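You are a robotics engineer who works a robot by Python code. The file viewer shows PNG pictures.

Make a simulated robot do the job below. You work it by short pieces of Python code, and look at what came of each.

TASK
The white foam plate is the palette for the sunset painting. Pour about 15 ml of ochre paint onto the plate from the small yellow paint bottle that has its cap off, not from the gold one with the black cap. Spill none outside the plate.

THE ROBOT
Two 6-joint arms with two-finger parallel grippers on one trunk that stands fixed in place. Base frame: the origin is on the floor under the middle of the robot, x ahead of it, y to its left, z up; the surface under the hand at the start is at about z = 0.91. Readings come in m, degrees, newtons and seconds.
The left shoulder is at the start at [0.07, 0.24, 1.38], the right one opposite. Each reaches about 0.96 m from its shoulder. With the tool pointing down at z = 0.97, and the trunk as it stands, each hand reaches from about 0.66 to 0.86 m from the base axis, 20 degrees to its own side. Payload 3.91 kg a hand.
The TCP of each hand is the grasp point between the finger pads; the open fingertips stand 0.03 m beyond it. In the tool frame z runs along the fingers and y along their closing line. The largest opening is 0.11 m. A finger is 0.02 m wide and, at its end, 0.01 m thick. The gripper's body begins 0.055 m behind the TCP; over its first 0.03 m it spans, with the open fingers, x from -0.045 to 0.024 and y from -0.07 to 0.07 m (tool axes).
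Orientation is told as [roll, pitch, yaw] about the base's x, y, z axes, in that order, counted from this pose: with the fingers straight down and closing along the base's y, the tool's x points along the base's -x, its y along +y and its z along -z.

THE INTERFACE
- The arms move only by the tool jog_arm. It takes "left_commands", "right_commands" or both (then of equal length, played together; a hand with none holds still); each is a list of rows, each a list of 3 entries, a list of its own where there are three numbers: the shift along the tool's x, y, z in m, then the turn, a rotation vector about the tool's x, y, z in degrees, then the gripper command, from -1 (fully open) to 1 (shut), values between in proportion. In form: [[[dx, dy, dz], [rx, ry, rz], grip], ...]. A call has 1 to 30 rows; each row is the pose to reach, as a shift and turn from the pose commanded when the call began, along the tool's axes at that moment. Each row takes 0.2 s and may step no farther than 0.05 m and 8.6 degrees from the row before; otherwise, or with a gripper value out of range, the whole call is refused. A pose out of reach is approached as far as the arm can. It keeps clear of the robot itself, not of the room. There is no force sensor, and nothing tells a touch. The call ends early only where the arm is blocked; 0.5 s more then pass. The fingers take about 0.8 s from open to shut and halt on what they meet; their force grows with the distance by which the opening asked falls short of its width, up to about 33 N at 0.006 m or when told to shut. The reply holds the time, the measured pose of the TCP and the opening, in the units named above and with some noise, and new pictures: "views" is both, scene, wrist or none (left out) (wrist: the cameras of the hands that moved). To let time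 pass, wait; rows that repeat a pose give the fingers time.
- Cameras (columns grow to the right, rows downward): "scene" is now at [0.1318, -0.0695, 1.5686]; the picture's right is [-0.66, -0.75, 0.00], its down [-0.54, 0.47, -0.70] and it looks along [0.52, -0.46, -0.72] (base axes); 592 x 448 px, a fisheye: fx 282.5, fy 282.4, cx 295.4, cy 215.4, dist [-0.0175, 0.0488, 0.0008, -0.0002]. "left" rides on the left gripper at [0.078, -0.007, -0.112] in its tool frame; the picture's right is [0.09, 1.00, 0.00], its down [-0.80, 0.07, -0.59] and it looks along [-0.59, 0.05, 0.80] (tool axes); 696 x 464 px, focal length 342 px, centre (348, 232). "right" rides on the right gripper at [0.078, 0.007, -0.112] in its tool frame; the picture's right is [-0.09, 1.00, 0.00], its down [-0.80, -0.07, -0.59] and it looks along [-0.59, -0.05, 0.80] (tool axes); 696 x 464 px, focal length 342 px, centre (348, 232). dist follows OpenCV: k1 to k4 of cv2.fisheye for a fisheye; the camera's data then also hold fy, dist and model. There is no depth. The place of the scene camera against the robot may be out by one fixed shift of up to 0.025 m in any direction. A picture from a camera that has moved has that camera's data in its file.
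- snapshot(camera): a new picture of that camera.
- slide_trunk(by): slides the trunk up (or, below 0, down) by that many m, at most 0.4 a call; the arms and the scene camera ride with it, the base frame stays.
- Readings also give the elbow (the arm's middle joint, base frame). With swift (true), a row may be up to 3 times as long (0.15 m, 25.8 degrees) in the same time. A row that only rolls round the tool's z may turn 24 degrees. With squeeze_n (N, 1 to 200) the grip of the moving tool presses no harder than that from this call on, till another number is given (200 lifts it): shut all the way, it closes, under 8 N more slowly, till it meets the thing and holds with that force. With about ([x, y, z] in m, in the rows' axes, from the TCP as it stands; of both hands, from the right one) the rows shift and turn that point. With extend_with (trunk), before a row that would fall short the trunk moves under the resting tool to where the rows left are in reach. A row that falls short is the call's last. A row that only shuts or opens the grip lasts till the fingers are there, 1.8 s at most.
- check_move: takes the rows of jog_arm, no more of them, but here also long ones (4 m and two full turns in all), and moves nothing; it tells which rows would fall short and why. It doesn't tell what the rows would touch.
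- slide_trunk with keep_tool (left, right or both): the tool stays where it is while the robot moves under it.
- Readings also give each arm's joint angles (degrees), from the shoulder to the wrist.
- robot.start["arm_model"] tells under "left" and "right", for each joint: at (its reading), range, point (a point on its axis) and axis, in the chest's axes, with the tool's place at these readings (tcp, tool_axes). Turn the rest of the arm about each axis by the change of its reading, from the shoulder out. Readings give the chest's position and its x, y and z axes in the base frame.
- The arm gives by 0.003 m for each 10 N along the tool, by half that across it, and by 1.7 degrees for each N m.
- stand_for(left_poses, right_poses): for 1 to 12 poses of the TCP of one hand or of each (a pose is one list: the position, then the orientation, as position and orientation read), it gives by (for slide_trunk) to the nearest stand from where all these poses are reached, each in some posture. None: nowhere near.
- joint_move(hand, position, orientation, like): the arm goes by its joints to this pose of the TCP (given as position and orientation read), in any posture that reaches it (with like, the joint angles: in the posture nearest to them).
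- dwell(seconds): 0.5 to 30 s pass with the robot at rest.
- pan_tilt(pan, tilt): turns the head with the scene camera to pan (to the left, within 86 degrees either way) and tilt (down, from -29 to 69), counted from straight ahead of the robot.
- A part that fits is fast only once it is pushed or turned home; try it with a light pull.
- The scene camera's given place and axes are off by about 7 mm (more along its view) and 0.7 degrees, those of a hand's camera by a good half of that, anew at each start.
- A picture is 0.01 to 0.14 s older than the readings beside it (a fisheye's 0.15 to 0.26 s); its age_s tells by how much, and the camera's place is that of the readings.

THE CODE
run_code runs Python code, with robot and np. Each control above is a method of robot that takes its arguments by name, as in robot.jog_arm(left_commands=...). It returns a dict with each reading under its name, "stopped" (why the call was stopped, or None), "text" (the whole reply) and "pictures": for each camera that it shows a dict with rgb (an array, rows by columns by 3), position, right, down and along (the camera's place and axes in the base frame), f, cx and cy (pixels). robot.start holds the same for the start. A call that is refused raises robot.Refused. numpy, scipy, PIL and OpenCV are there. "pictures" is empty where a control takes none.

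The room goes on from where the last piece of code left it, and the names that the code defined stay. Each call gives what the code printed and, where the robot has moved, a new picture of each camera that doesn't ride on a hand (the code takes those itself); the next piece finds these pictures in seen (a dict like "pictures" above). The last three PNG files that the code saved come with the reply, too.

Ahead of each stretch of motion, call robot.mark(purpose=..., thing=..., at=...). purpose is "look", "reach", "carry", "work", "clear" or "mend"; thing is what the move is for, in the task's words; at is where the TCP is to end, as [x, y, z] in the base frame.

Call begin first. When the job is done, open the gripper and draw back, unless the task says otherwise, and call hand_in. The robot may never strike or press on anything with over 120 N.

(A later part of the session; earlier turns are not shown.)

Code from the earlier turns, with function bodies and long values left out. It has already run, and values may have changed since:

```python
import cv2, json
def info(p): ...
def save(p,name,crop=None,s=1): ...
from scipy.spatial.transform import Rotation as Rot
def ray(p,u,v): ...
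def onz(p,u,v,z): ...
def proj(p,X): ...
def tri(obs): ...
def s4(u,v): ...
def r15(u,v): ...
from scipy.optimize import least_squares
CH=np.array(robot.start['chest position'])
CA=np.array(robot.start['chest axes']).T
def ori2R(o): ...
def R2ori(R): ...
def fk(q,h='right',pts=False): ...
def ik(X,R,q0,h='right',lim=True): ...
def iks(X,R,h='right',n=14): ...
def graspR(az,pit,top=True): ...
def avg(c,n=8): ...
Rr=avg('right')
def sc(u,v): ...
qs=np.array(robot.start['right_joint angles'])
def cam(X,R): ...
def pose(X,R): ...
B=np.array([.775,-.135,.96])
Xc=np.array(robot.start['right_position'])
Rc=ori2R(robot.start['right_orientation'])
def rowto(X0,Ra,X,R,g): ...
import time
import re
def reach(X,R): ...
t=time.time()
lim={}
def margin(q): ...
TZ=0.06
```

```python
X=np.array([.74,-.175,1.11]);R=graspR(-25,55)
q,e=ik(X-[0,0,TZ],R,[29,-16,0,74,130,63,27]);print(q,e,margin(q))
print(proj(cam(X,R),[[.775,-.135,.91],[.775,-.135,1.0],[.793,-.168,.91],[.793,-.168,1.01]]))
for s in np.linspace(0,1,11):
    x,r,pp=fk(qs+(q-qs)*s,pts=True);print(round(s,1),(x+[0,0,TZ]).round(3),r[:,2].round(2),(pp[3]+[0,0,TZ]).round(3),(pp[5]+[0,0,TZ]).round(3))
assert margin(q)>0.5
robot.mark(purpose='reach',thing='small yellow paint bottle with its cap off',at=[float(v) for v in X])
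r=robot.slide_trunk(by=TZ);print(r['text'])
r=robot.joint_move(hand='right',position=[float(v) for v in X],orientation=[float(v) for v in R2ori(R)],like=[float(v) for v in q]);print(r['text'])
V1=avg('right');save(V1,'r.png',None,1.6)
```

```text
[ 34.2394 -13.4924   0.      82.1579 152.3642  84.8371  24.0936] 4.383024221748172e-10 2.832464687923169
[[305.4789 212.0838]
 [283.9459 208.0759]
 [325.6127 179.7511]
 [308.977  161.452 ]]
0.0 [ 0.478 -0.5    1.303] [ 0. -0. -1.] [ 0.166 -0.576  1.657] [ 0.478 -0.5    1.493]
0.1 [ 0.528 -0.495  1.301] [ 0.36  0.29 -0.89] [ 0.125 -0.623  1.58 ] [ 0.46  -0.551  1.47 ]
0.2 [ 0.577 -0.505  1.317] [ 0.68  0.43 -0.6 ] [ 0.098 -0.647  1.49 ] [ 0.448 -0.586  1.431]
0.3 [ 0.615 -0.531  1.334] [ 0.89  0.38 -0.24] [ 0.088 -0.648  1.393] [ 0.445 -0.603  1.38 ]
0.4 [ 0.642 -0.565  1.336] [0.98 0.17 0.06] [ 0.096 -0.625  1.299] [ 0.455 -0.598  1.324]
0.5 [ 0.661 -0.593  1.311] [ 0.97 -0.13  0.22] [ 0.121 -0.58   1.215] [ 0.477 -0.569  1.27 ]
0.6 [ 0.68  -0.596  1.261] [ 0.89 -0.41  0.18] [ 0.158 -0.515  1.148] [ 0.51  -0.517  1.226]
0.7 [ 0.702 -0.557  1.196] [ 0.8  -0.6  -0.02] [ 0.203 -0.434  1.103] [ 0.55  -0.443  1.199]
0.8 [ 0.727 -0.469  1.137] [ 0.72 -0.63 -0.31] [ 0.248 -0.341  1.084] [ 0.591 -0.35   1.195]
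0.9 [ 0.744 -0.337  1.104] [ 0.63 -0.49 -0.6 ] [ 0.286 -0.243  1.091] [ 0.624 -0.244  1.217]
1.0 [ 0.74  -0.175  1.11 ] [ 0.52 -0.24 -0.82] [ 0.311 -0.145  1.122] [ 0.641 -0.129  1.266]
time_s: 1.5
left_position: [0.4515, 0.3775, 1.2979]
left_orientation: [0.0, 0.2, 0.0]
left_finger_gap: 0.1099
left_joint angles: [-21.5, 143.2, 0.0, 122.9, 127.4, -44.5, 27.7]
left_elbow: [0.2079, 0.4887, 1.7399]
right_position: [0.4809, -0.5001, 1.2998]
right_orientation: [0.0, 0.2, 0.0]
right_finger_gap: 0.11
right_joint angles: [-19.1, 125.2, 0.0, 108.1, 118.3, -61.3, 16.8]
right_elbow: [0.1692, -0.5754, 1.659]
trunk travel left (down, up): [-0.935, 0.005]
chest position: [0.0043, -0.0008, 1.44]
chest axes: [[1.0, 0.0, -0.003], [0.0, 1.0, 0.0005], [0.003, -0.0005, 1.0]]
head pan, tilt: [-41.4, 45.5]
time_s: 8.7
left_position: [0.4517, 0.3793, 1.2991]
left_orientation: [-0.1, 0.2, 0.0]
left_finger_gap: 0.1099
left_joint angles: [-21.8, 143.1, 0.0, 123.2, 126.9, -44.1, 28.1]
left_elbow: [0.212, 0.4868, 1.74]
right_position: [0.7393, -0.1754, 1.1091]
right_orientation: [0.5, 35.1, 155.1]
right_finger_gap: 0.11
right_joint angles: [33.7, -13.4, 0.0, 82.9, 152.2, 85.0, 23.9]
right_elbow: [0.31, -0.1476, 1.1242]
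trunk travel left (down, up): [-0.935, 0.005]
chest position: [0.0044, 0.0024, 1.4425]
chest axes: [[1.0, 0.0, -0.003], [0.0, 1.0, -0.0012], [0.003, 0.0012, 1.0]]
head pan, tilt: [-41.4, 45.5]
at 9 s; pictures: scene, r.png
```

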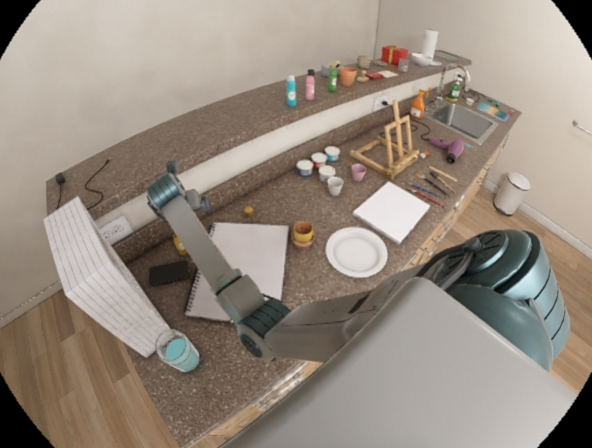

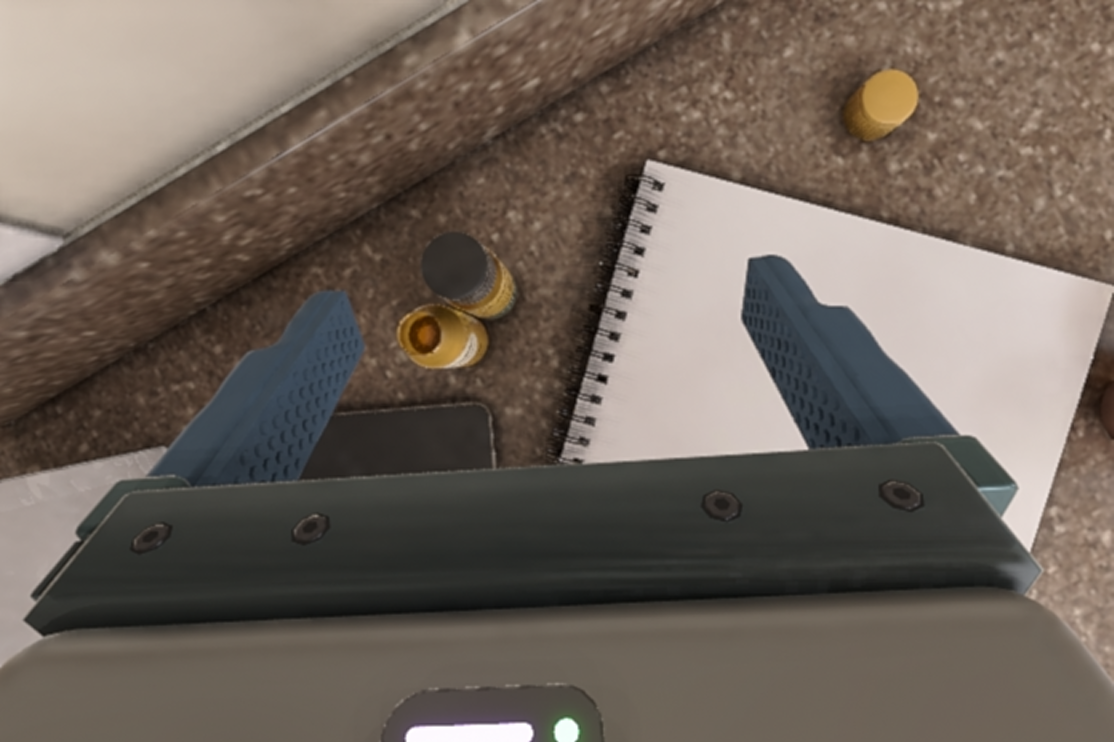

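```python
V1=avg('right',12);S1=avg('scene',6);print(info(V1))
save(V1,'r.png',(235,135,335,240),9)
def r16(u,v):return ((u+.5)/1.6-.5,(v+.5)/1.6-.5)
print('mouth',tri([(V1,*r16(423,335)),(Rr,560+626/9,215+617/9)]))
print('book corner',tri([(V1,*r16(1111,284)),(Rr,*r15(580,265))]))
print('cap',tri([(V1,*r16(889,97)),(Rr,*r15(636,393))]))
print('phone',tri([(V1,*r16(490,405)),(Rr,*r15(913,335))]))
```

```text
{'position': array([ 0.7371, -0.1806,  1.2469]), 'right': array([-0.4872, -0.8721, -0.0455]), 'down': array([-0.8733,  0.4866,  0.0266]), 'along': array([-0.0011,  0.0527, -0.9986]), 'f': 342.0, 'cx': 348.0, 'cy': 232.0, 'age_s': 0.034}
mouth (array([ 0.7814, -0.1243,  1.0043]), [np.float64(0.0015), np.float64(0.0015)])
book corner (array([ 0.6269, -0.4598,  0.9231]), [np.float64(0.0012), np.float64(0.0012)])
cap (array([ 0.7812, -0.4013,  0.9301]), [np.float64(0.0013), np.float64(0.0013)])
phone (array([ 0.739 , -0.1178,  0.9172]), [np.float64(0.0002), np.float64(0.0002)])
at 9 s; pictures: r.png
```

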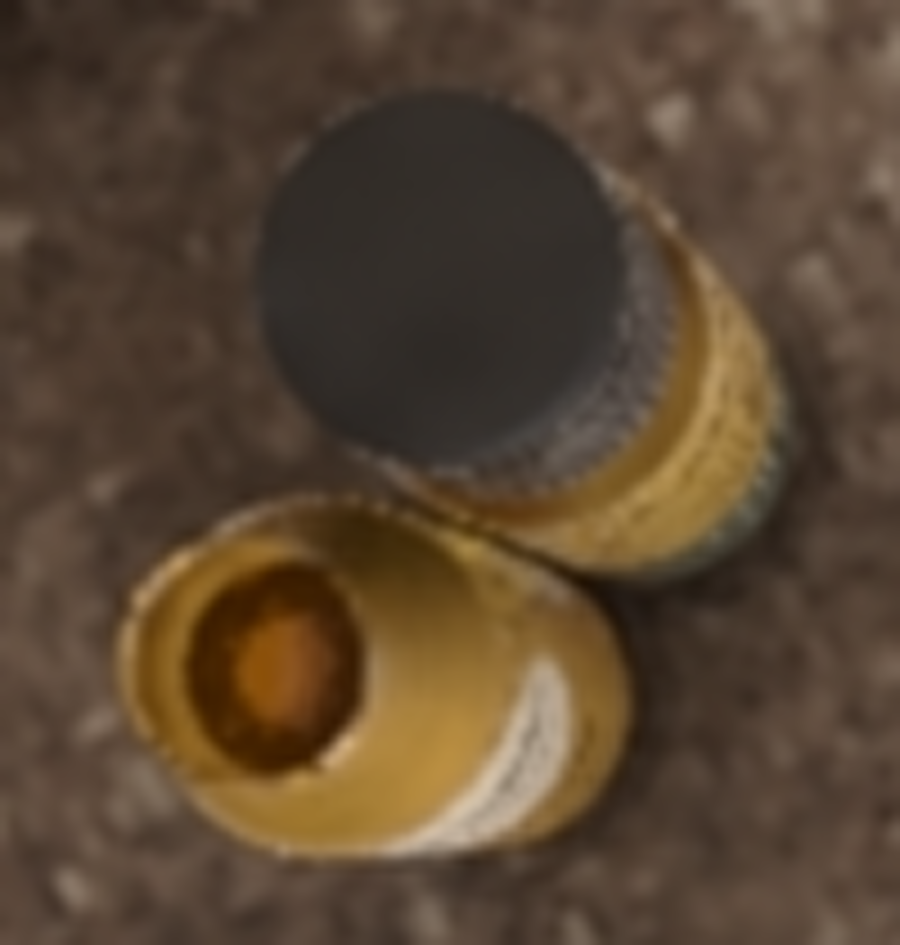

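```python
ZT=0.909
def z9(u,v):return (235+(u+.5)/9-.5,135+(v+.5)/9-.5)
print('ybase',onz(V1,*z9(485,705),ZT),'gbase',onz(V1,*z9(642,430),ZT))
for z in (.995,1.0,1.005,1.01,1.015,1.02):print(z,onz(V1,*z9(243,657),z),onz(V1,*z9(440,278),z))
def circ(c,r,R=np.eye(3),n=90):
    t=np.linspace(0,2*np.pi,n);return np.array(c)+(R@np.stack([r*np.cos(t),r*np.sin(t),0*t])).T
def over(p,crop,s,curves,gain=1.0):
    im=cv2.resize(p['rgb'][crop[1]:crop[3],crop[0]:crop[2]],None,fx=s,fy=s,interpolation=cv2.INTER_CUBIC)
    im=np.clip(im*gain,0,255).astype(np.uint8)
    for c,col in curves:
        uv=(proj(p,c)-crop[:2]+.5)*s-.5
        cv2.polylines(im,[uv.round().astype(np.int32)],False,col,1,cv2.LINE_AA)
    return im
yb=onz(V1,*z9(485,705),ZT)[:2];gb=onz(V1,*z9(642,430),ZT)[:2]
print('d',np.linalg.norm(gb-yb),np.degrees(np.arctan2(*(gb-yb)[::-1])))
cv=[(circ([*yb,ZT+h],r),(0,255,255)) for h,r in[(0.002,.0163),(.068,.0163),(.094,.0098)]]+[(circ([*gb,ZT+h],r),(0,255,0)) for h,r in[(0.002,.0163),(.105,.0143)]]
save(over(V1,(235,135,335,240),9,cv),'r.png');save(over(Rr,(560,215,660,305),9,cv),'l.png')
```

```text
ybase [ 0.7822 -0.1202  0.909 ] gbase [ 0.8001 -0.1503  0.909 ]
0.995 [ 0.7841 -0.1199  0.995 ] [ 0.8031 -0.1496  0.995 ]
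1.0 [ 0.7832 -0.1211  1.    ] [ 0.8018 -0.1502  1.    ]
1.005 [ 0.7822 -0.1223  1.005 ] [ 0.8005 -0.1508  1.005 ]
1.01 [ 0.7813 -0.1235  1.01  ] [ 0.7992 -0.1514  1.01  ]
1.015 [ 0.7804 -0.1247  1.015 ] [ 0.7979 -0.152   1.015 ]
1.02 [ 0.7794 -0.1259  1.02  ] [ 0.7966 -0.1526  1.02  ]
d 0.03497429351779555 -59.38526392923049
at 9 s; pictures: r.png, l.png
```

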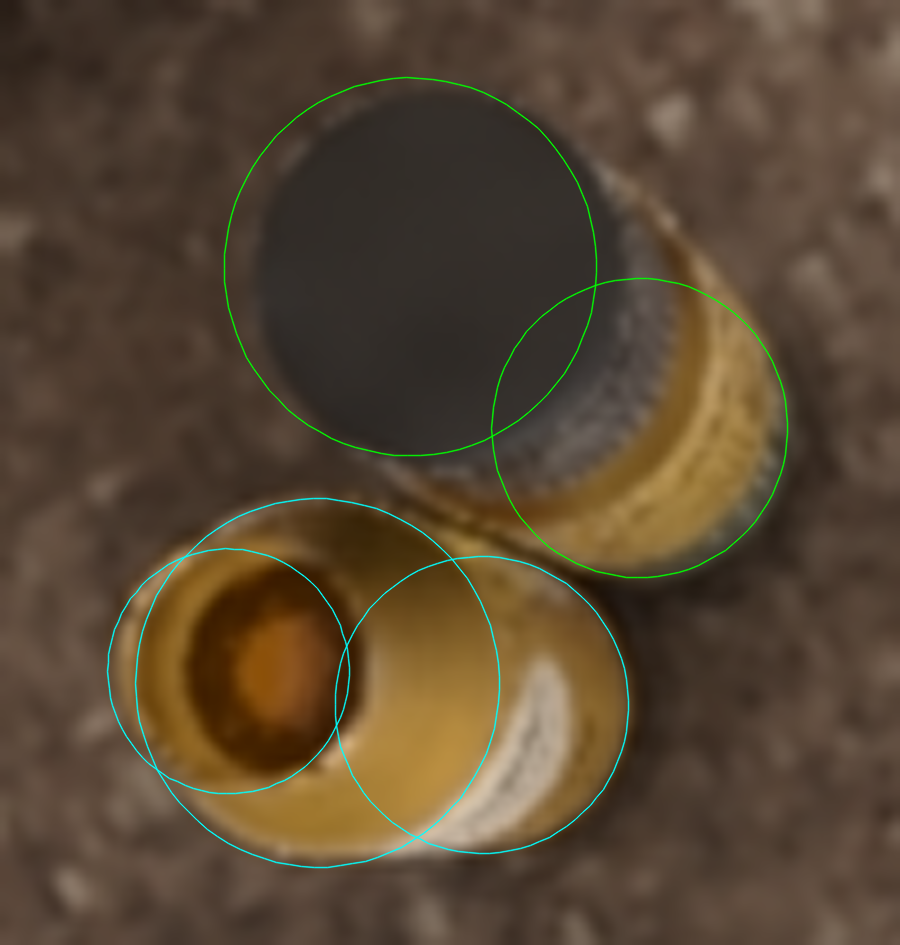

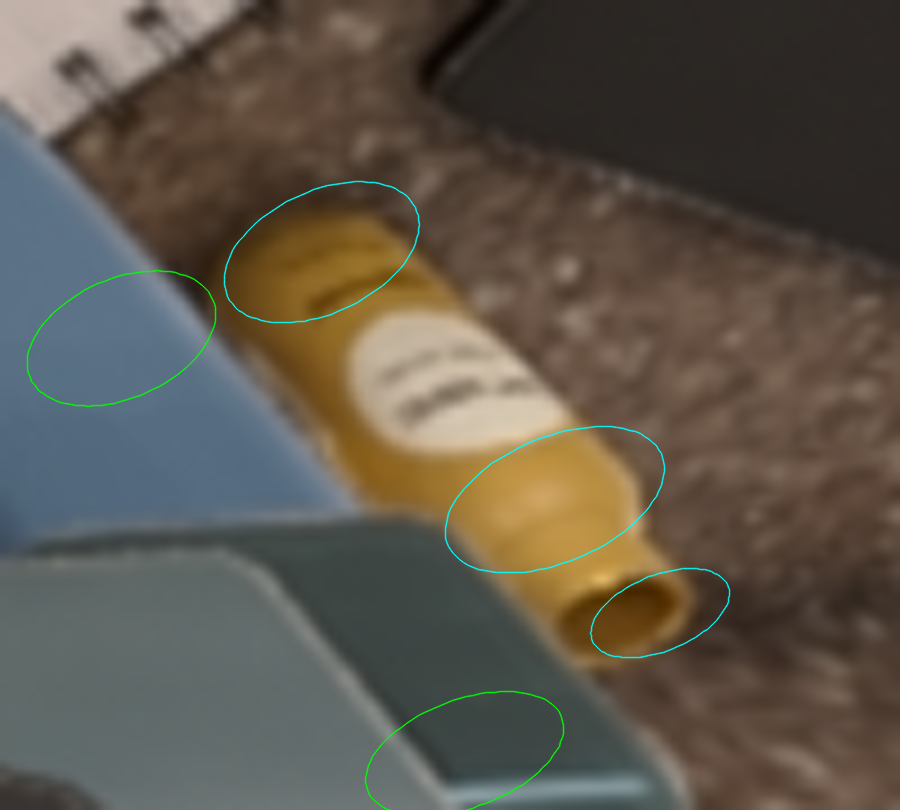

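```python
def upd(r):
    global CH,CA,Q,Xm,Rm
    CH=np.array(r['chest position']);CA=np.array(r['chest axes']).T;Q=np.array(r['right_joint angles']);Xm=np.array(r['right_position']);Rm=ori2R(r['right_orientation'])
upd(r);print(fk(Q)[0]-Xm)
Xc,Rc=X.copy(),R.copy()
Y=np.array([.782,-.1205,ZT])
def goldgap(az,pit,s,op=.0326):
    R=graspR(az,pit);G=Y+[0,0,.045];best=9
    for x in np.linspace(-.01,.01,5):
      for y in np.linspace(op/2,op/2+.01,6):
        for sg in(-1,1):
            p=G+R@np.array([x,sg*y,s]);best=min(best,np.linalg.norm(p[:2]-gb)-.0163)
    return best
for az in (-15,-25,-35,-45,-55):
  row=[]
  for pit in (50,55,60,65):
    R=graspR(az,pit);o=[]
    for up in (0,.06):
        Xg=Y+[0,0,.045+up]-0.02*R[:,2];q,e=ik(Xg,R,Q);o.append(float(round(margin(q),1)) if e<1e-3 else None)
    row.append((pit,*o,float(round(goldgap(az,pit,.01)*1e3,1))))
  print(az,row)
cv=[]
for sy in(-1,1):
    pts=np.array([[-.01,sy*.055,-.03],[-.01,sy*.055,.03],[.01,sy*.055,.03],[.01,sy*.055,-.03],[.01,sy*.055,.03],[.01,sy*.065,.03]])
    cv.append((Xm+pts@Rm.T,(255,0,0)))
a=over(V1,(130,140,270,300),5,cv,2);b=over(V1,(430,140,570,300),5,cv,2);save(np.hstack([a,b]),'r.png')
```

```text
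[-0.0022  0.0009  0.0025]
-15 [(50, 0.6, -0.3, -5.2), (55, 2.2, 1.4, -5.1), (60, 3.7, 3.0, -4.8), (65, 4.9, 4.1, -4.4)]
-25 [(50, -0.2, -1.3, -1.4), (55, 1.3, 0.4, -1.2), (60, 2.9, 1.9, -1.0), (65, 3.9, 3.0, -0.6)]
-35 [(50, -0.4, -1.7, 1.6), (55, 1.0, -0.2, 1.8), (60, 2.0, 0.9, 2.1), (65, 3.1, 2.1, 2.4)]
-45 [(50, -0.6, -2.0, 5.0), (55, 0.3, -0.9, 5.1), (60, 1.4, 0.3, 5.4), (65, 2.5, 1.6, 5.7)]
-55 [(50, -0.9, -2.2, 8.7), (55, 0.0, -1.2, 8.8), (60, 1.1, 0.0, 9.0), (65, 2.3, 1.3, 9.3)]
at 9 s; pictures: r.png
```

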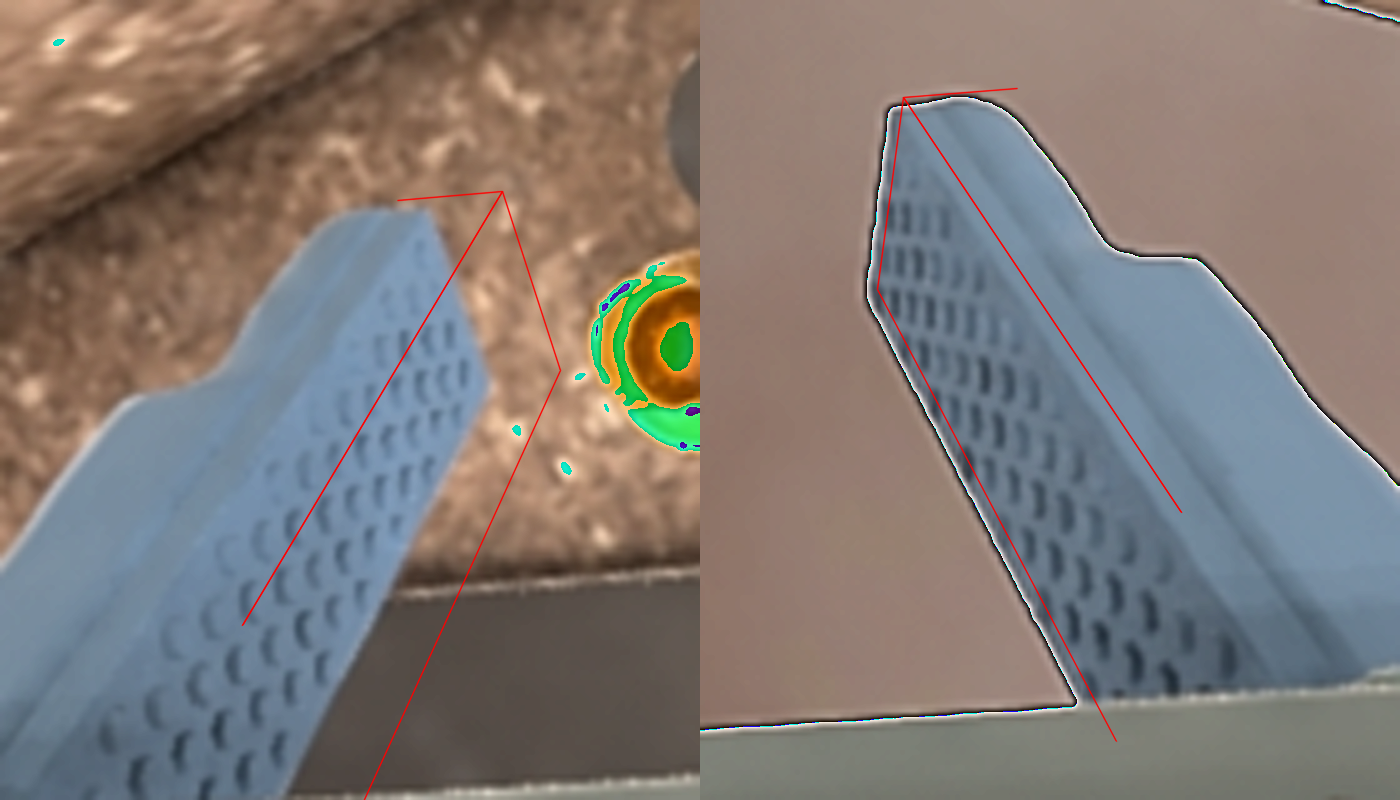

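```python
from scipy.spatial.transform import Slerp
def seg(Xa,Ra,Xb,Rb,n,ga,gb_,ease=True):
    sl=Slerp([0,1],Rot.from_matrix([Ra,Rb]));out=[]
    for i in range(1,n+1):
        s=i/n
        if ease:s=0.5*s+0.5*(3*s*s-2*s**3)
        out.append((Xa+(Xb-Xa)*s,sl(s).as_matrix(),ga+(gb_-ga)*s))
    return out
def rows(path):return [rowto(Xc,Rc,*p) for p in path]
def chk(path):return robot.check_move(right_commands=rows(path))['text']
def go(path,**k):
    global Xc,Rc,Gc,r
    r=robot.jog_arm(right_commands=rows(path),views='none',**k);upd(r)
    Xc,Rc,Gc=path[-1]
    print('t',r['time_s'],'stopped',r['stopped'],'pos',Xm,'err',(Xm-Xc).round(4),'rot err',Rot.from_matrix(Rm@Rc.T).as_rotvec(degrees=True).round(2),'gap',r['right_finger_gap'],'q',Q)
    if r['stopped'] or 'short' in r['text']:print(r['text'])
    return r
def gcmd(w):return 1-2*w/.11
Rg=graspR(-40,60)
Xp=Y+[0,0,.045+.075]-0.02*Rg[:,2]+[-.003,-.004,0]
path=seg(Xc,Rc,Xp,Rg,7,-1,gcmd(.052));t=chk(path);print(t)
assert 'short' not in t
robot.mark(purpose='reach',thing='small yellow paint bottle with its cap off',at=[float(v) for v in Xp])
go(path);V2=avg('right',12);V2['X'],V2['R']=Xm.copy(),Rm.copy();save(V2,'r.png',None,1.6)
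```

```text
every row is in reach
t 10.7 stopped None pos [ 0.7736 -0.1183  1.0466] err [ 0.0023 -0.0002  0.0003] rot err [ 0.  0. -0.] gap 0.0519 q [ 41.6 -17.2   0.   58.6 144.6  81.2  48.7]
at 11 s; pictures: scene, r.png
```

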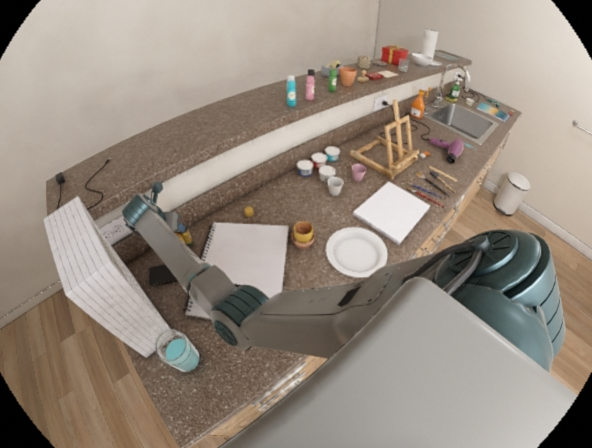

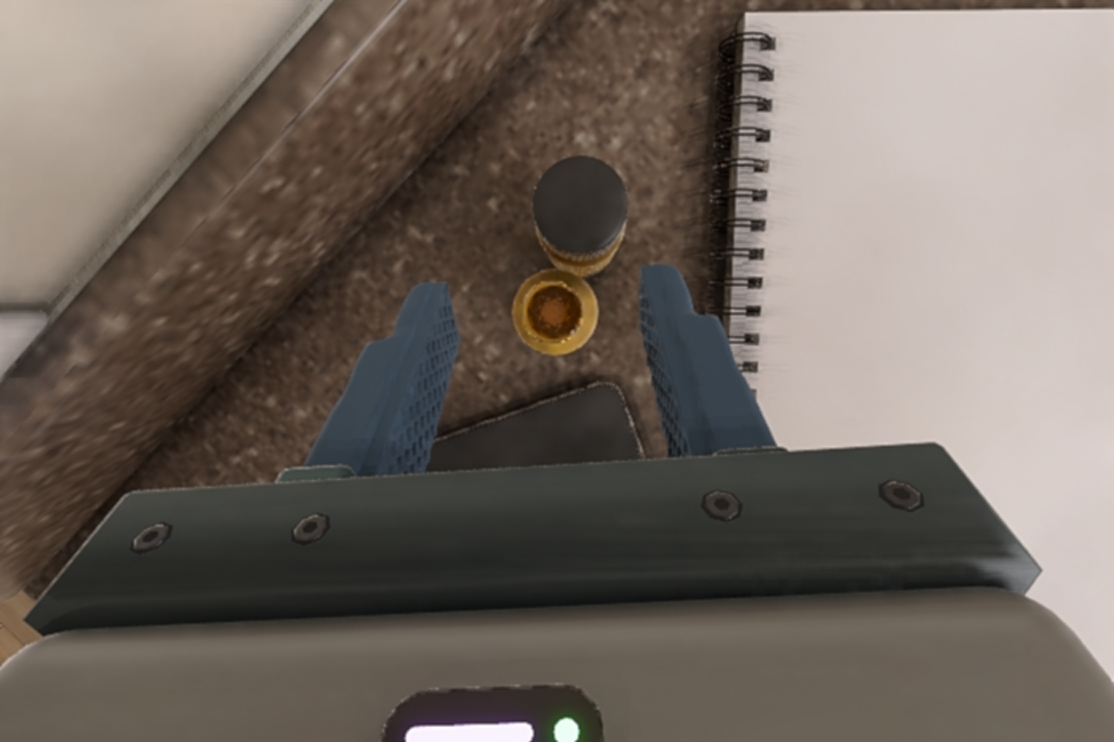

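```python
def avgf(c,n=16):
    ps=[robot.snapshot(camera=c)['pictures'][c] for i in range(n)]
    p=dict(ps[0]);p['rgb']=np.mean([x['rgb'] for x in ps],0).astype(np.float32)
    for k in('position','right','down','along'):p[k]=np.mean([x[k] for x in ps],0)
    return p
def zoom(p,crop,s,gam=1.0):
    im=cv2.resize(np.float32(p['rgb'][crop[1]:crop[3],crop[0]:crop[2]]),None,fx=s,fy=s,interpolation=cv2.INTER_CUBIC)
    return (255*np.clip(im/255,0,1)**gam).astype(np.uint8)
V2f=avgf('right',24)
save(zoom(V2f,(312,160,382,230),14,.7),'r.png');save(zoom(V2f,(240,85,450,235),6,.7),'l.png')
print(info(V2f));print(Rm.T@(V2f['position']-Xm))
```

```text
{'position': array([ 0.7785, -0.1309,  1.1818]), 'right': array([-0.6997, -0.7132, -0.044 ]), 'down': array([-0.7125,  0.6919,  0.1164]), 'along': array([-0.0525,  0.1128, -0.9922]), 'f': 342.0, 'cx': 348.0, 'cy': 232.0, 'age_s': 0.04}
[ 0.0779  0.0065 -0.1112]
at 11 s; pictures: r.png, l.png
```

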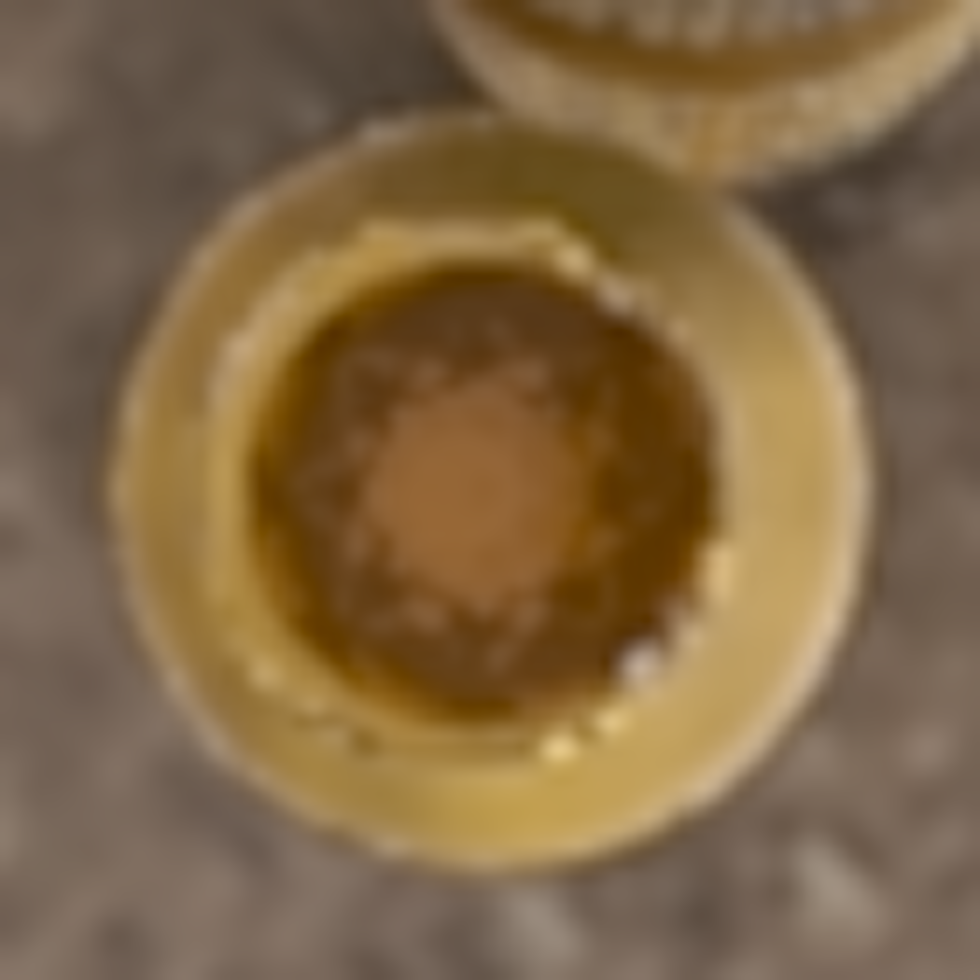

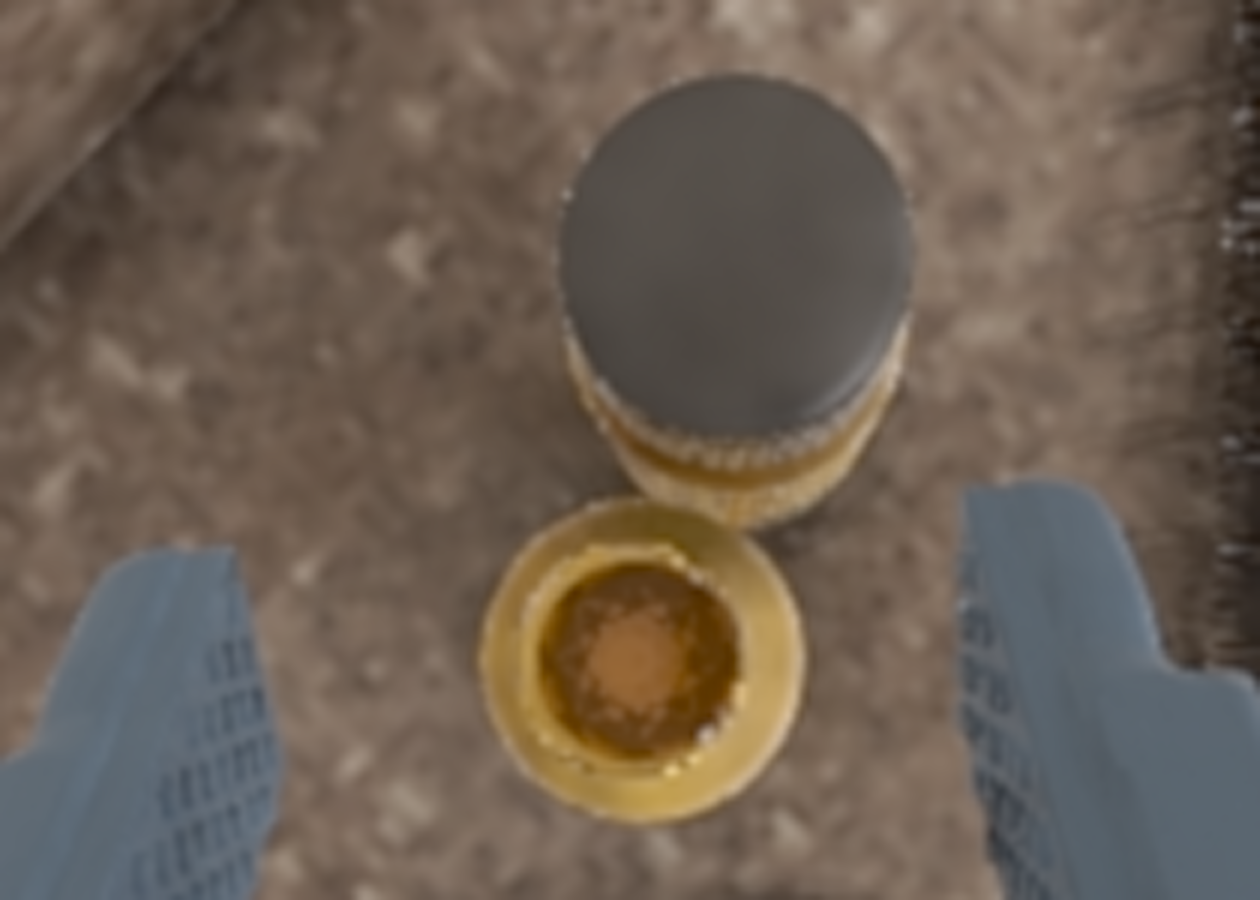

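```python
CT=np.array([.078,.007,-.112]);CR=np.stack([Rm.T@V2f[k] for k in('right','down','along')],1)
CR0=np.stack([ori2R([0,0,0]).T@Rr[k] for k in('right','down','along')],1);print(CR,CR0, ori2R([0,0,0]).T@(Rr['position']-np.array(robot.start['right_position'])))
def camR(p):
    M=np.stack([p['right'],p['down'],p['along']],1);u,s,vt=np.linalg.svd(M);return u@vt
def corr(p,d):
    M=camR(p);o=dict(p);o['position']=np.array(p['position'])+M@d[:3];M=M@Rot.from_rotvec(d[3:6]).as_matrix()
    o['right'],o['down'],o['along']=M.T;return o
xs=np.arange(.45,.88,.001);ys=np.arange(-.7,.02,.001);GX,GY=np.meshgrid(xs,ys,indexing='ij')
def ortho(p,z):
    uv=proj(p,np.stack([GX.ravel(),GY.ravel(),GX.ravel()*0+z],1)).astype(np.float32).reshape(*GX.shape,2)
    return cv2.remap(np.float32(p['rgb']),uv[...,0],uv[...,1],cv2.INTER_LINEAR)
views=[Rr,V1,V2f];O=[ortho(p,ZT) for p in views]
M=[]
for a,b in((0,1),(1,2),(0,2)):
    A=cv2.GaussianBlur(O[a].mean(2),(0,0),1);Bm=cv2.GaussianBlur(O[b].mean(2),(0,0),1);n=0
    for i in range(30,len(xs)-30,12):
        for j in range(30,len(ys)-30,12):
            ta=O[a][i-14:i+15,j-14:j+15];tb=O[b][i-14:i+15,j-14:j+15]
            okk=lambda t:t.min()>15 and np.percentile(t.mean(2),90)<165 and (t[...,0]-t[...,2]).min()>6 and (t[...,0]-t[...,2]).max()<60
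            if not(okk(ta) and okk(tb)) or xs[i]>.85:continue
            c=cv2.matchTemplate(Bm[i-28:i+29,j-28:j+29],A[i-14:i+15,j-14:j+15],cv2.TM_CCOEFF_NORMED)
            _,mx,_,(v,u)=cv2.minMaxLoc(c)
            if mx>.75 and 0<u<28 and 0<v<28:
                du=(c[u-1,v]-c[u+1,v])/2/(c[u-1,v]-2*c[u,v]+c[u+1,v]);dv=(c[u,v-1]-c[u,v+1])/2/(c[u,v-1]-2*c[u,v]+c[u,v+1])
                sh=np.array([u+du-14,v+dv-14,0])*.001;Pa=np.array([xs[i],ys[j],ZT])
                M.append((a,b,proj(views[a],Pa)[0],proj(views[b],Pa+sh)[0],sh,Pa));n+=1
    print(a,b,n,np.median([m[4] for m in M if m[:2]==(a,b)],0) if n else '')
tips=[((216-.4,182-.4),-1,.11,.01),((468-.4,161.4-.4),1,.11,.01),((227.4,216),-1,.11,-.01),((463.3,198.5),1,.11,-.01),((278.4,175.8),-1,.0519,.01),((400.4,165.8),1,.0519,.01)]
TC=dict(position=CT,right=CR0[:,0],down=CR0[:,1],along=CR0[:,2],f=342,cx=348,cy=232)
scr=[r16(151,537),r16(310,528),r16(721,505),r16(901,495)]
def res(z):
    d=z[:6];vs=[corr(p,d) for p in views];o=[]
    for a,b,ua,ub,_,_ in M:o+=list((onz(vs[a],*ua,z[6])-onz(vs[b],*ub,z[6]))[:2]/.0015)
    tc=corr(TC,d)
    for uv,sg,w,x in tips:o+=list((proj(tc,[x+z[13]*np.sign(x),sg*(w/2+z[7]),.03+z[8]])[0]-uv)/.7)
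    for uv,y in zip(scr,(-z[9],-z[10],z[10],z[9])):o+=list((proj(tc,[z[11],y,z[12]])[0]-uv)/.7)
    o+=list(d[:3]/[.003,.003,.005])+list(d[3:]/np.radians(.4))+[z[7]/.002,z[8]/.0015,z[13]/.001,(z[11]-.024)/.002]
    return np.array(o)
s=least_squares(res,np.r_[np.zeros(6),ZT,0,0,.05,.03,.024,-.06,0],loss='soft_l1',x_scale=.001);D=s.x[:6]
print(s.x,np.degrees(D[3:]),np.abs(s.fun).mean(),s.fun[-30:].round(1))
```

```text
[[-0.0892 -0.7996 -0.5937]
 [ 0.9961 -0.072  -0.0527]
 [-0.0007 -0.5961  0.8029]] [[-0.087  -0.8021 -0.5908]
 [ 0.9962 -0.0698 -0.0519]
 [ 0.0004 -0.593   0.8052]] [ 0.0793  0.0063 -0.1115]
0 1 114 [-0.0047  0.0017  0.    ]
1 2 23 [ 0.0015 -0.0013  0.    ]
0 2 0 
[ 0.0032 -0.0016  0.0045  0.0032 -0.0012  0.0013  0.9092  0.0011  0.0003  0.0452  0.0248  0.0243 -0.0649 -0.0005] [ 0.1811 -0.0685  0.0733] 0.40077204462876265 [-0.8 -0.5  0.1 -0.4  0.1  0.2 -0.5 -0.2  0.3  0.4 -0.1  0.6 -0.4  0.6  0.5  0.4  0.4 -0.3 -0.4 -0.6  1.1 -0.5  0.9  0.5 -0.2  0.2  0.5  0.2 -0.5
  0.2]
at 11 s; pictures: none, as the robot has not moved
```

```python
C0,C1,C2=[corr(p,D) for p in views]
def z14(u,v):return (312+(u+.5)/14-.5,160+(v+.5)/14-.5)
def z6(u,v):return (240+(u+.5)/6-.5,85+(v+.5)/6-.5)
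m0=(560+(622+.5)/9-.5,215+(618+.5)/9-.5)
Mo=tri([(C0,*m0),(C1,*z9(243,657)),(C2,*z14(473,492))]);print('mouth',Mo)
print('ybase',onz(C1,*z9(485,705),ZT+.002),'sh',onz(C2,*z14(491,492),ZT+.068))
print('goldcap',tri([(C1,*z9(440,278)),(C2,*z6(736,250))]),'gbase',onz(C1,*z9(642,430),ZT+.002))
Y=np.array([*onz(C2,*z14(491,492),ZT+.068)[:2],ZT])
H=Mo[0][2]-ZT
cv=[(circ(Y+[0,0,h],r_),(0,255,255)) for h,r_ in[(0.002,.016),(.064,.016),(H,.0098),(H-.013,.0088)]]
save(over(C1,(235,175,320,240),12,cv),'r.png');save(over(C0,(570,225,650,300),12,cv),'l.png');save(over(C2,(312,160,382,230),14,cv),'s.png')
```

```text
mouth (array([ 0.7828, -0.1257,  0.9991]), [np.float64(0.0009), np.float64(0.0004), np.float64(0.0008)])
ybase [ 0.7824 -0.1249  0.911 ] sh [ 0.7833 -0.1261  0.977 ]
goldcap (array([ 0.8   , -0.1554,  1.007 ]), [np.float64(0.0006), np.float64(0.0006)]) gbase [ 0.7998 -0.1545  0.911 ]
at 11 s; pictures: r.png, l.png, s.png
```

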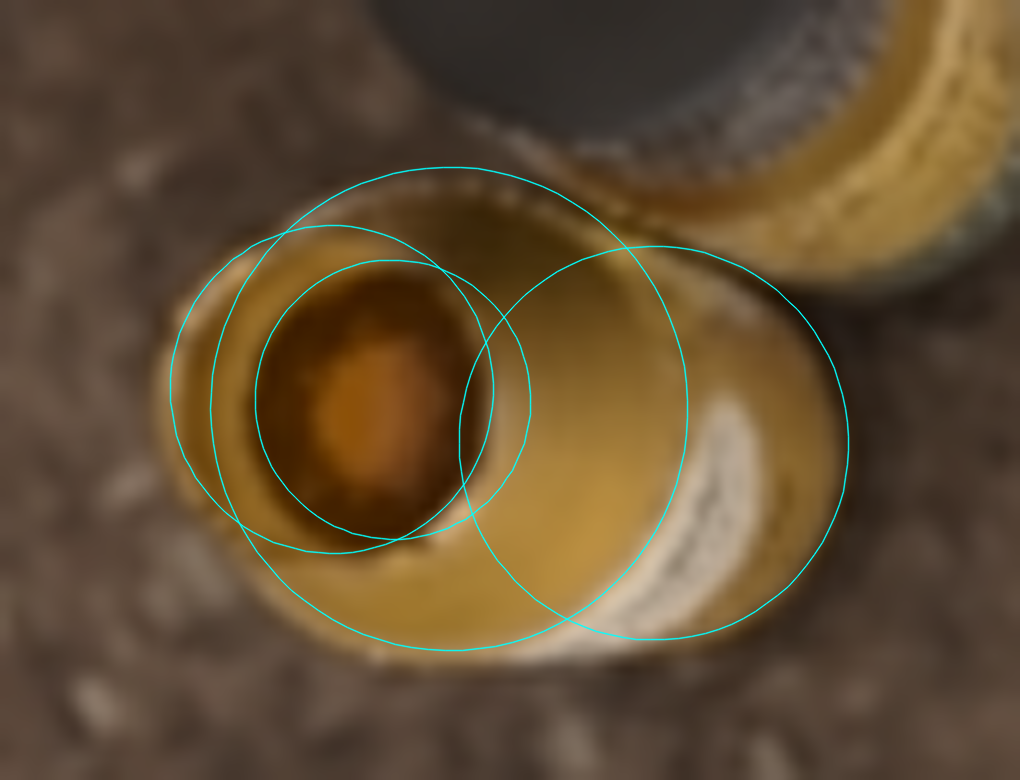

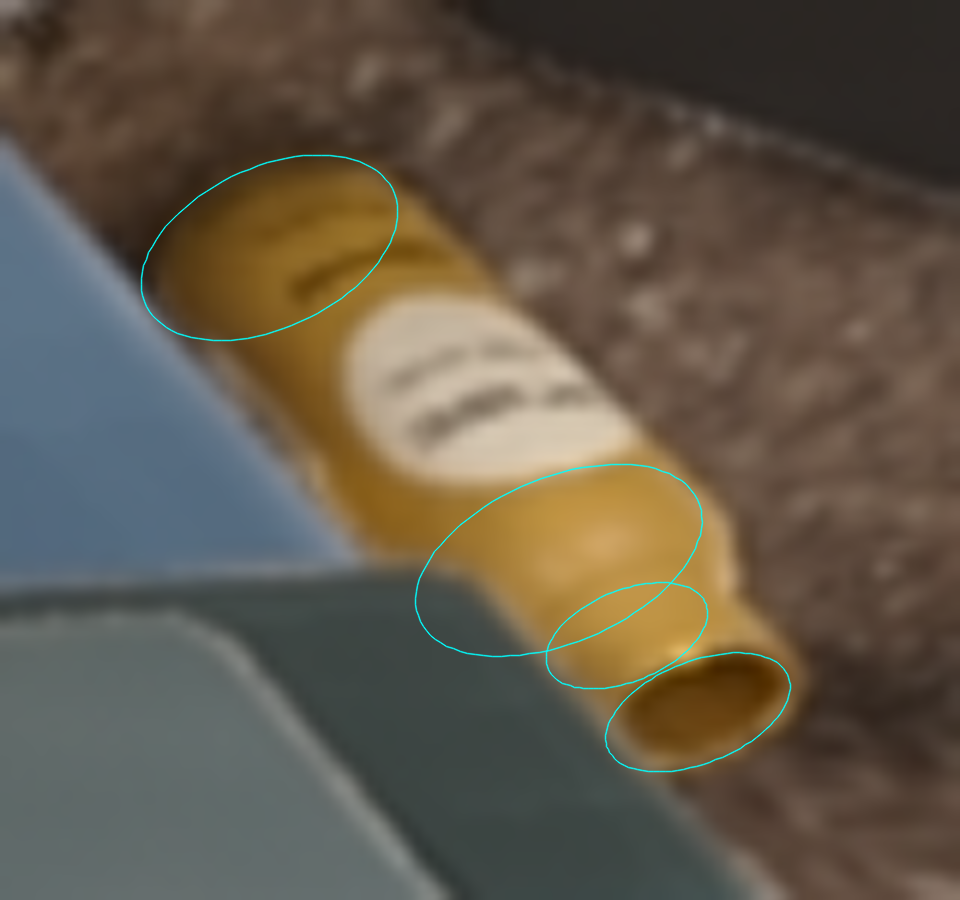

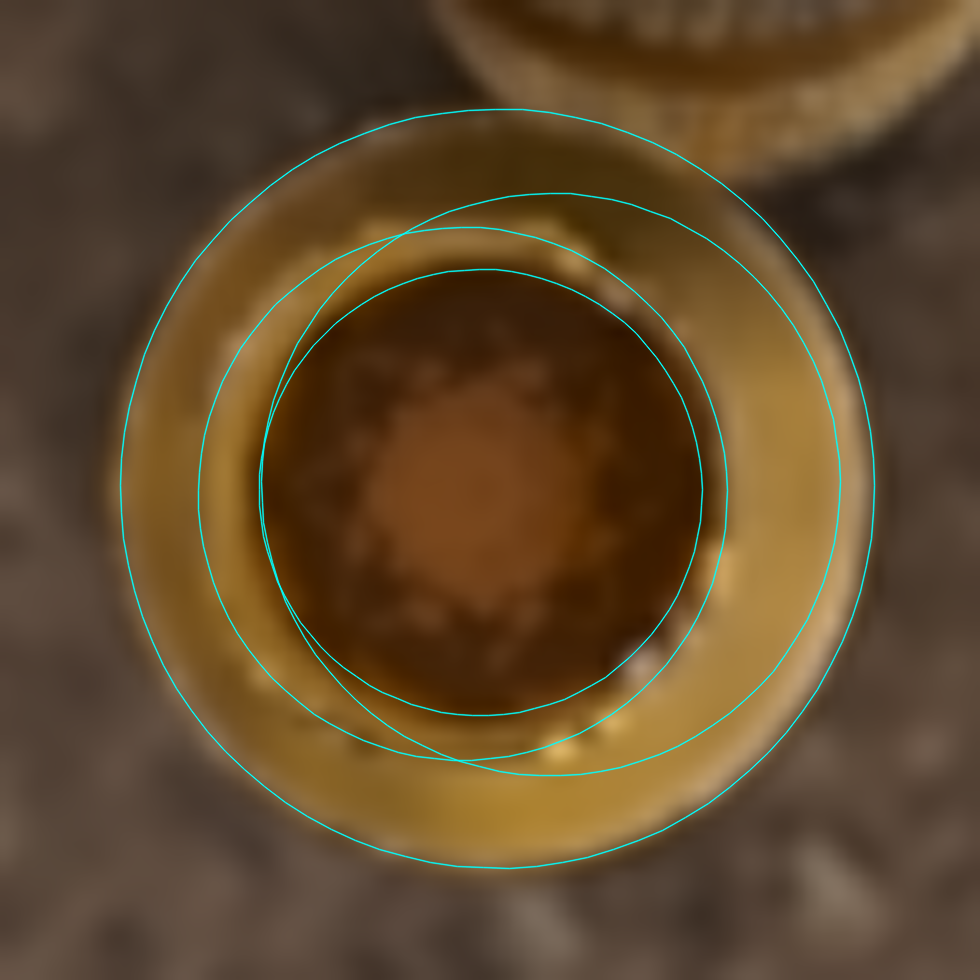

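```python
def meas(n=8):
    rs=[robot.snapshot(camera='right') for i in range(n)]
    return np.mean([x['right_position'] for x in rs],0),Rot.from_matrix([ori2R(x['right_orientation']) for x in rs]).mean().as_matrix()
Xa,Ra=meas();err=Xa-Xc;print(err,Rot.from_matrix(Ra@Rc.T).as_rotvec(degrees=True))
CT=Ra.T@(V2f['position']-Xa);CRt=Ra.T@camR(V2f);print(CT)
TC=corr(dict(position=CT,right=CRt[:,0],down=CRt[:,1],along=CRt[:,2],f=342,cx=348,cy=232),D)
Y=np.array([.7831,-.1259,ZT]);gb=np.array([.800,-.155])
Rg=graspR(-45,60);HG=.043;SG=.011
Xg=Y+[0,0,HG]-(.03-SG)*Rg[:,2]
path=seg(Xc,Rc,Xg-err,Rg,7,Gc,gcmd(.046));t=chk(path);print(t)
assert 'short' not in t
robot.mark(purpose='reach',thing='small yellow paint bottle with its cap off',at=[float(v) for v in Xg])
go(path);V3=corr(avgf('right',10),D);print(meas()[0]-Xg)
cv=[(circ(Y+[0,0,h],r_),(0,255,255)) for h,r_ in[(.068,.016),(.09,.0098)]]
save(over(V3,(230,70,470,300),4,cv,1.3),'r.png')
print(onz(V3,348,232,ZT+.09))
```

```text
Traceback (most recent call last):
  File "code19", line 5, in <module>
    Xa,Ra=meas();err=Xa-Xc;print(err,Rot.from_matrix(Ra@Rc.T).as_rotvec(degrees=True))
          ~~~~^^
  File "code19", line 4, in meas
    return np.mean([x['right_position'] for x in rs],0),Rot.from_matrix([ori2R(x['right_orientation']) for x in rs]).mean().as_matrix()
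                    ~^^^^^^^^^^^^^^^^^^
KeyError: 'right_position'
at 11 s; pictures: none, as the robot has not moved
```

```python
CT=np.array([.078,.0067,-.1117]);CRt=camR(dict(right=[-.0875,.9962,0],down=[-.8012,-.0704,-.594],along=[-.592,-.052,.8043]))
def toolof(p):
    R=camR(p)@CRt.T;return np.array(p['position'])-R@CT,R
def shot(n=10):
    p=avgf('right',n);X,R=toolof(p);p=corr(p,D);p['X'],p['R']=X,R;return p
Xa,Ra=toolof(V2f);err=Xa-Xc;print(err,Rot.from_matrix(Ra@Rc.T).as_rotvec(degrees=True))
TC=corr(dict(position=CT,right=CRt[:,0],down=CRt[:,1],along=CRt[:,2],f=342,cx=348,cy=232),D)
Y=np.array([.7831,-.1259,ZT]);gb=np.array([.800,-.155])
Rg=graspR(-45,60);HG=.043;SG=.011
Xg=Y+[0,0,HG]-(.03-SG)*Rg[:,2]
path=seg(Xc,Rc,Xg-err,Rg,7,Gc,gcmd(.046));t=chk(path);print(t)
assert 'short' not in t
robot.mark(purpose='reach',thing='small yellow paint bottle with its cap off',at=[float(v) for v in Xg])
go(path);V3=shot();print(V3['X']-Xg)
cv=[(circ(Y+[0,0,h],r_),(0,255,255)) for h,r_ in[(.068,.016),(.09,.0098)]]
save(over(V3,(230,70,470,300),4,cv,1.3),'r.png')
```

```text
[ 0.0023  0.0001 -0.0002] [ 0.1098  0.0896 -0.0973]
every row is in reach
t 13.2 stopped None pos [ 0.7745 -0.1208  0.9692] err [ 0.0004 -0.0015  0.0005] rot err [-0.17  0.32 -0.2 ] gap 0.046 q [ 43.  -15.7   0.   44.  142.6  72.4  60.9]
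[-0.0019 -0.0029  0.0008]
at 13 s; pictures: scene, r.png
```

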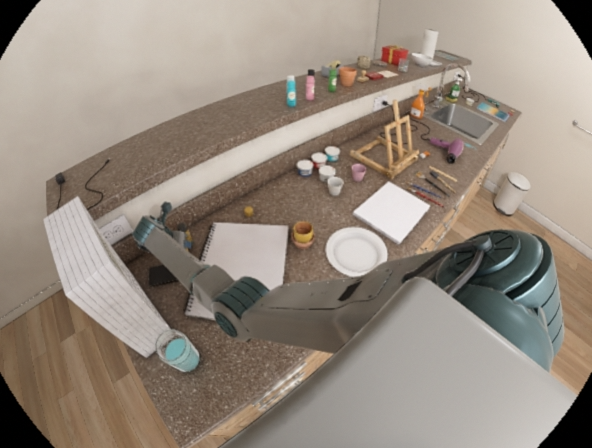

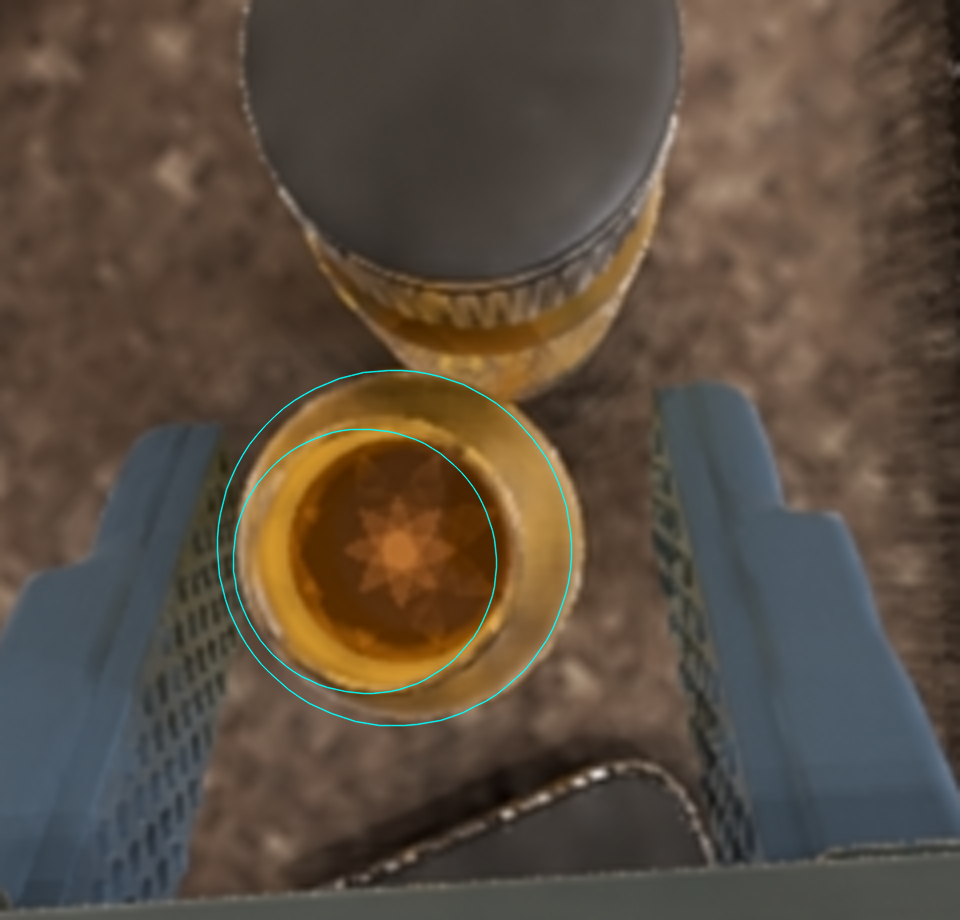

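```python
def z4(u,v):return (230+(u+.5)/4-.5,70+(v+.5)/4-.5)
for n,uv,h in [('mouth',(381,555),.09),('shoulder',(411,547),.068)]:
    p=onz(V3,*z4(*uv),ZT+h);g=np.array([p[0],p[1],ZT+HG]);print(n,p,V3['R'].T@(g-V3['X']))
save(zoom(V3,(280,155,385,260),9,.8),'r.png')
```

```text
mouth [ 0.7825 -0.1271  0.999 ] [-0.0006 -0.0021  0.0195]
shoulder [ 0.782  -0.1272  0.977 ] [-0.0009 -0.0018  0.0194]
at 13 s; pictures: r.png
```

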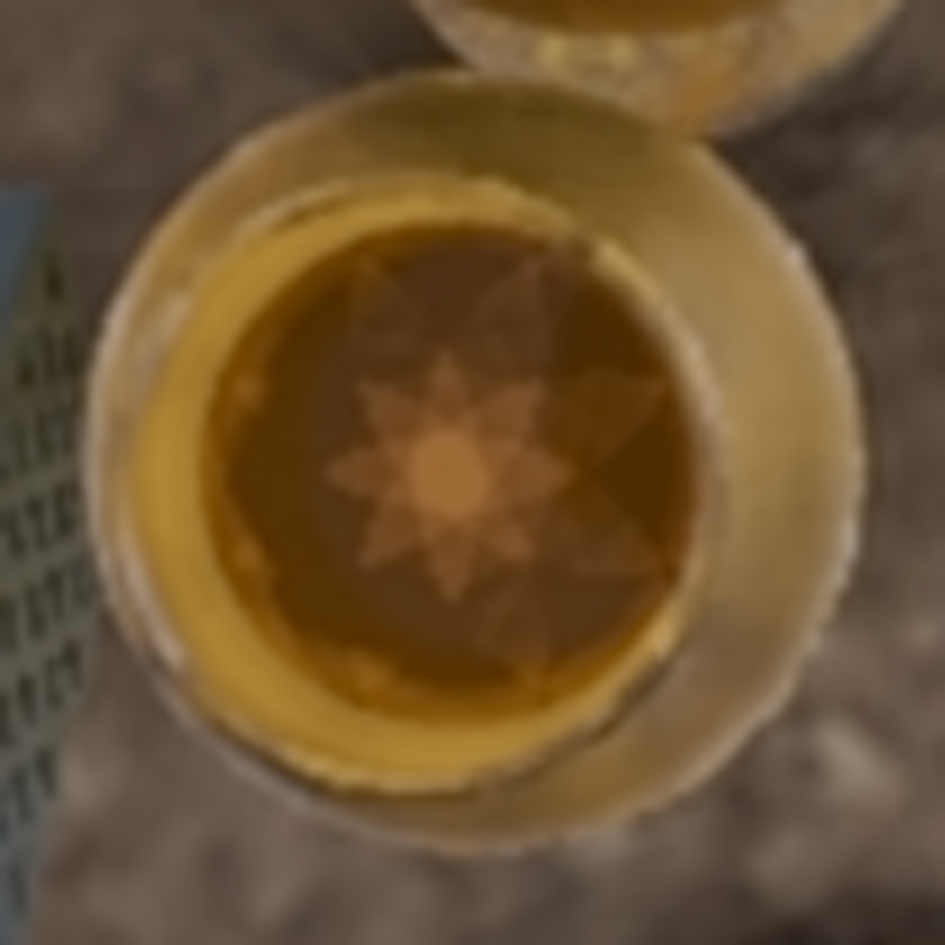

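```python
Xn=Xc+Rc@np.array([0,-.002,0])
robot.mark(purpose='reach',thing='small yellow paint bottle with its cap off',at=[float(v) for v in Xn])
go([(Xn,Rc,Gc),(Xn,Rc,1.0)],squeeze_n=12)
V4=shot();save(zoom(V4,(230,70,470,300),4,.8),'r.png');print(V4['X'])
```

```text
t 15.2 stopped None pos [ 0.7766 -0.1187  0.9692] err [ 0.0011 -0.0008  0.0005] rot err [-0.13 -0.01 -0.15] gap 0.0299 q [ 43.3 -15.9   0.   43.5 142.5  72.1  61.3]
[ 0.777  -0.1197  0.9694]
at 15 s; pictures: scene, r.png
```

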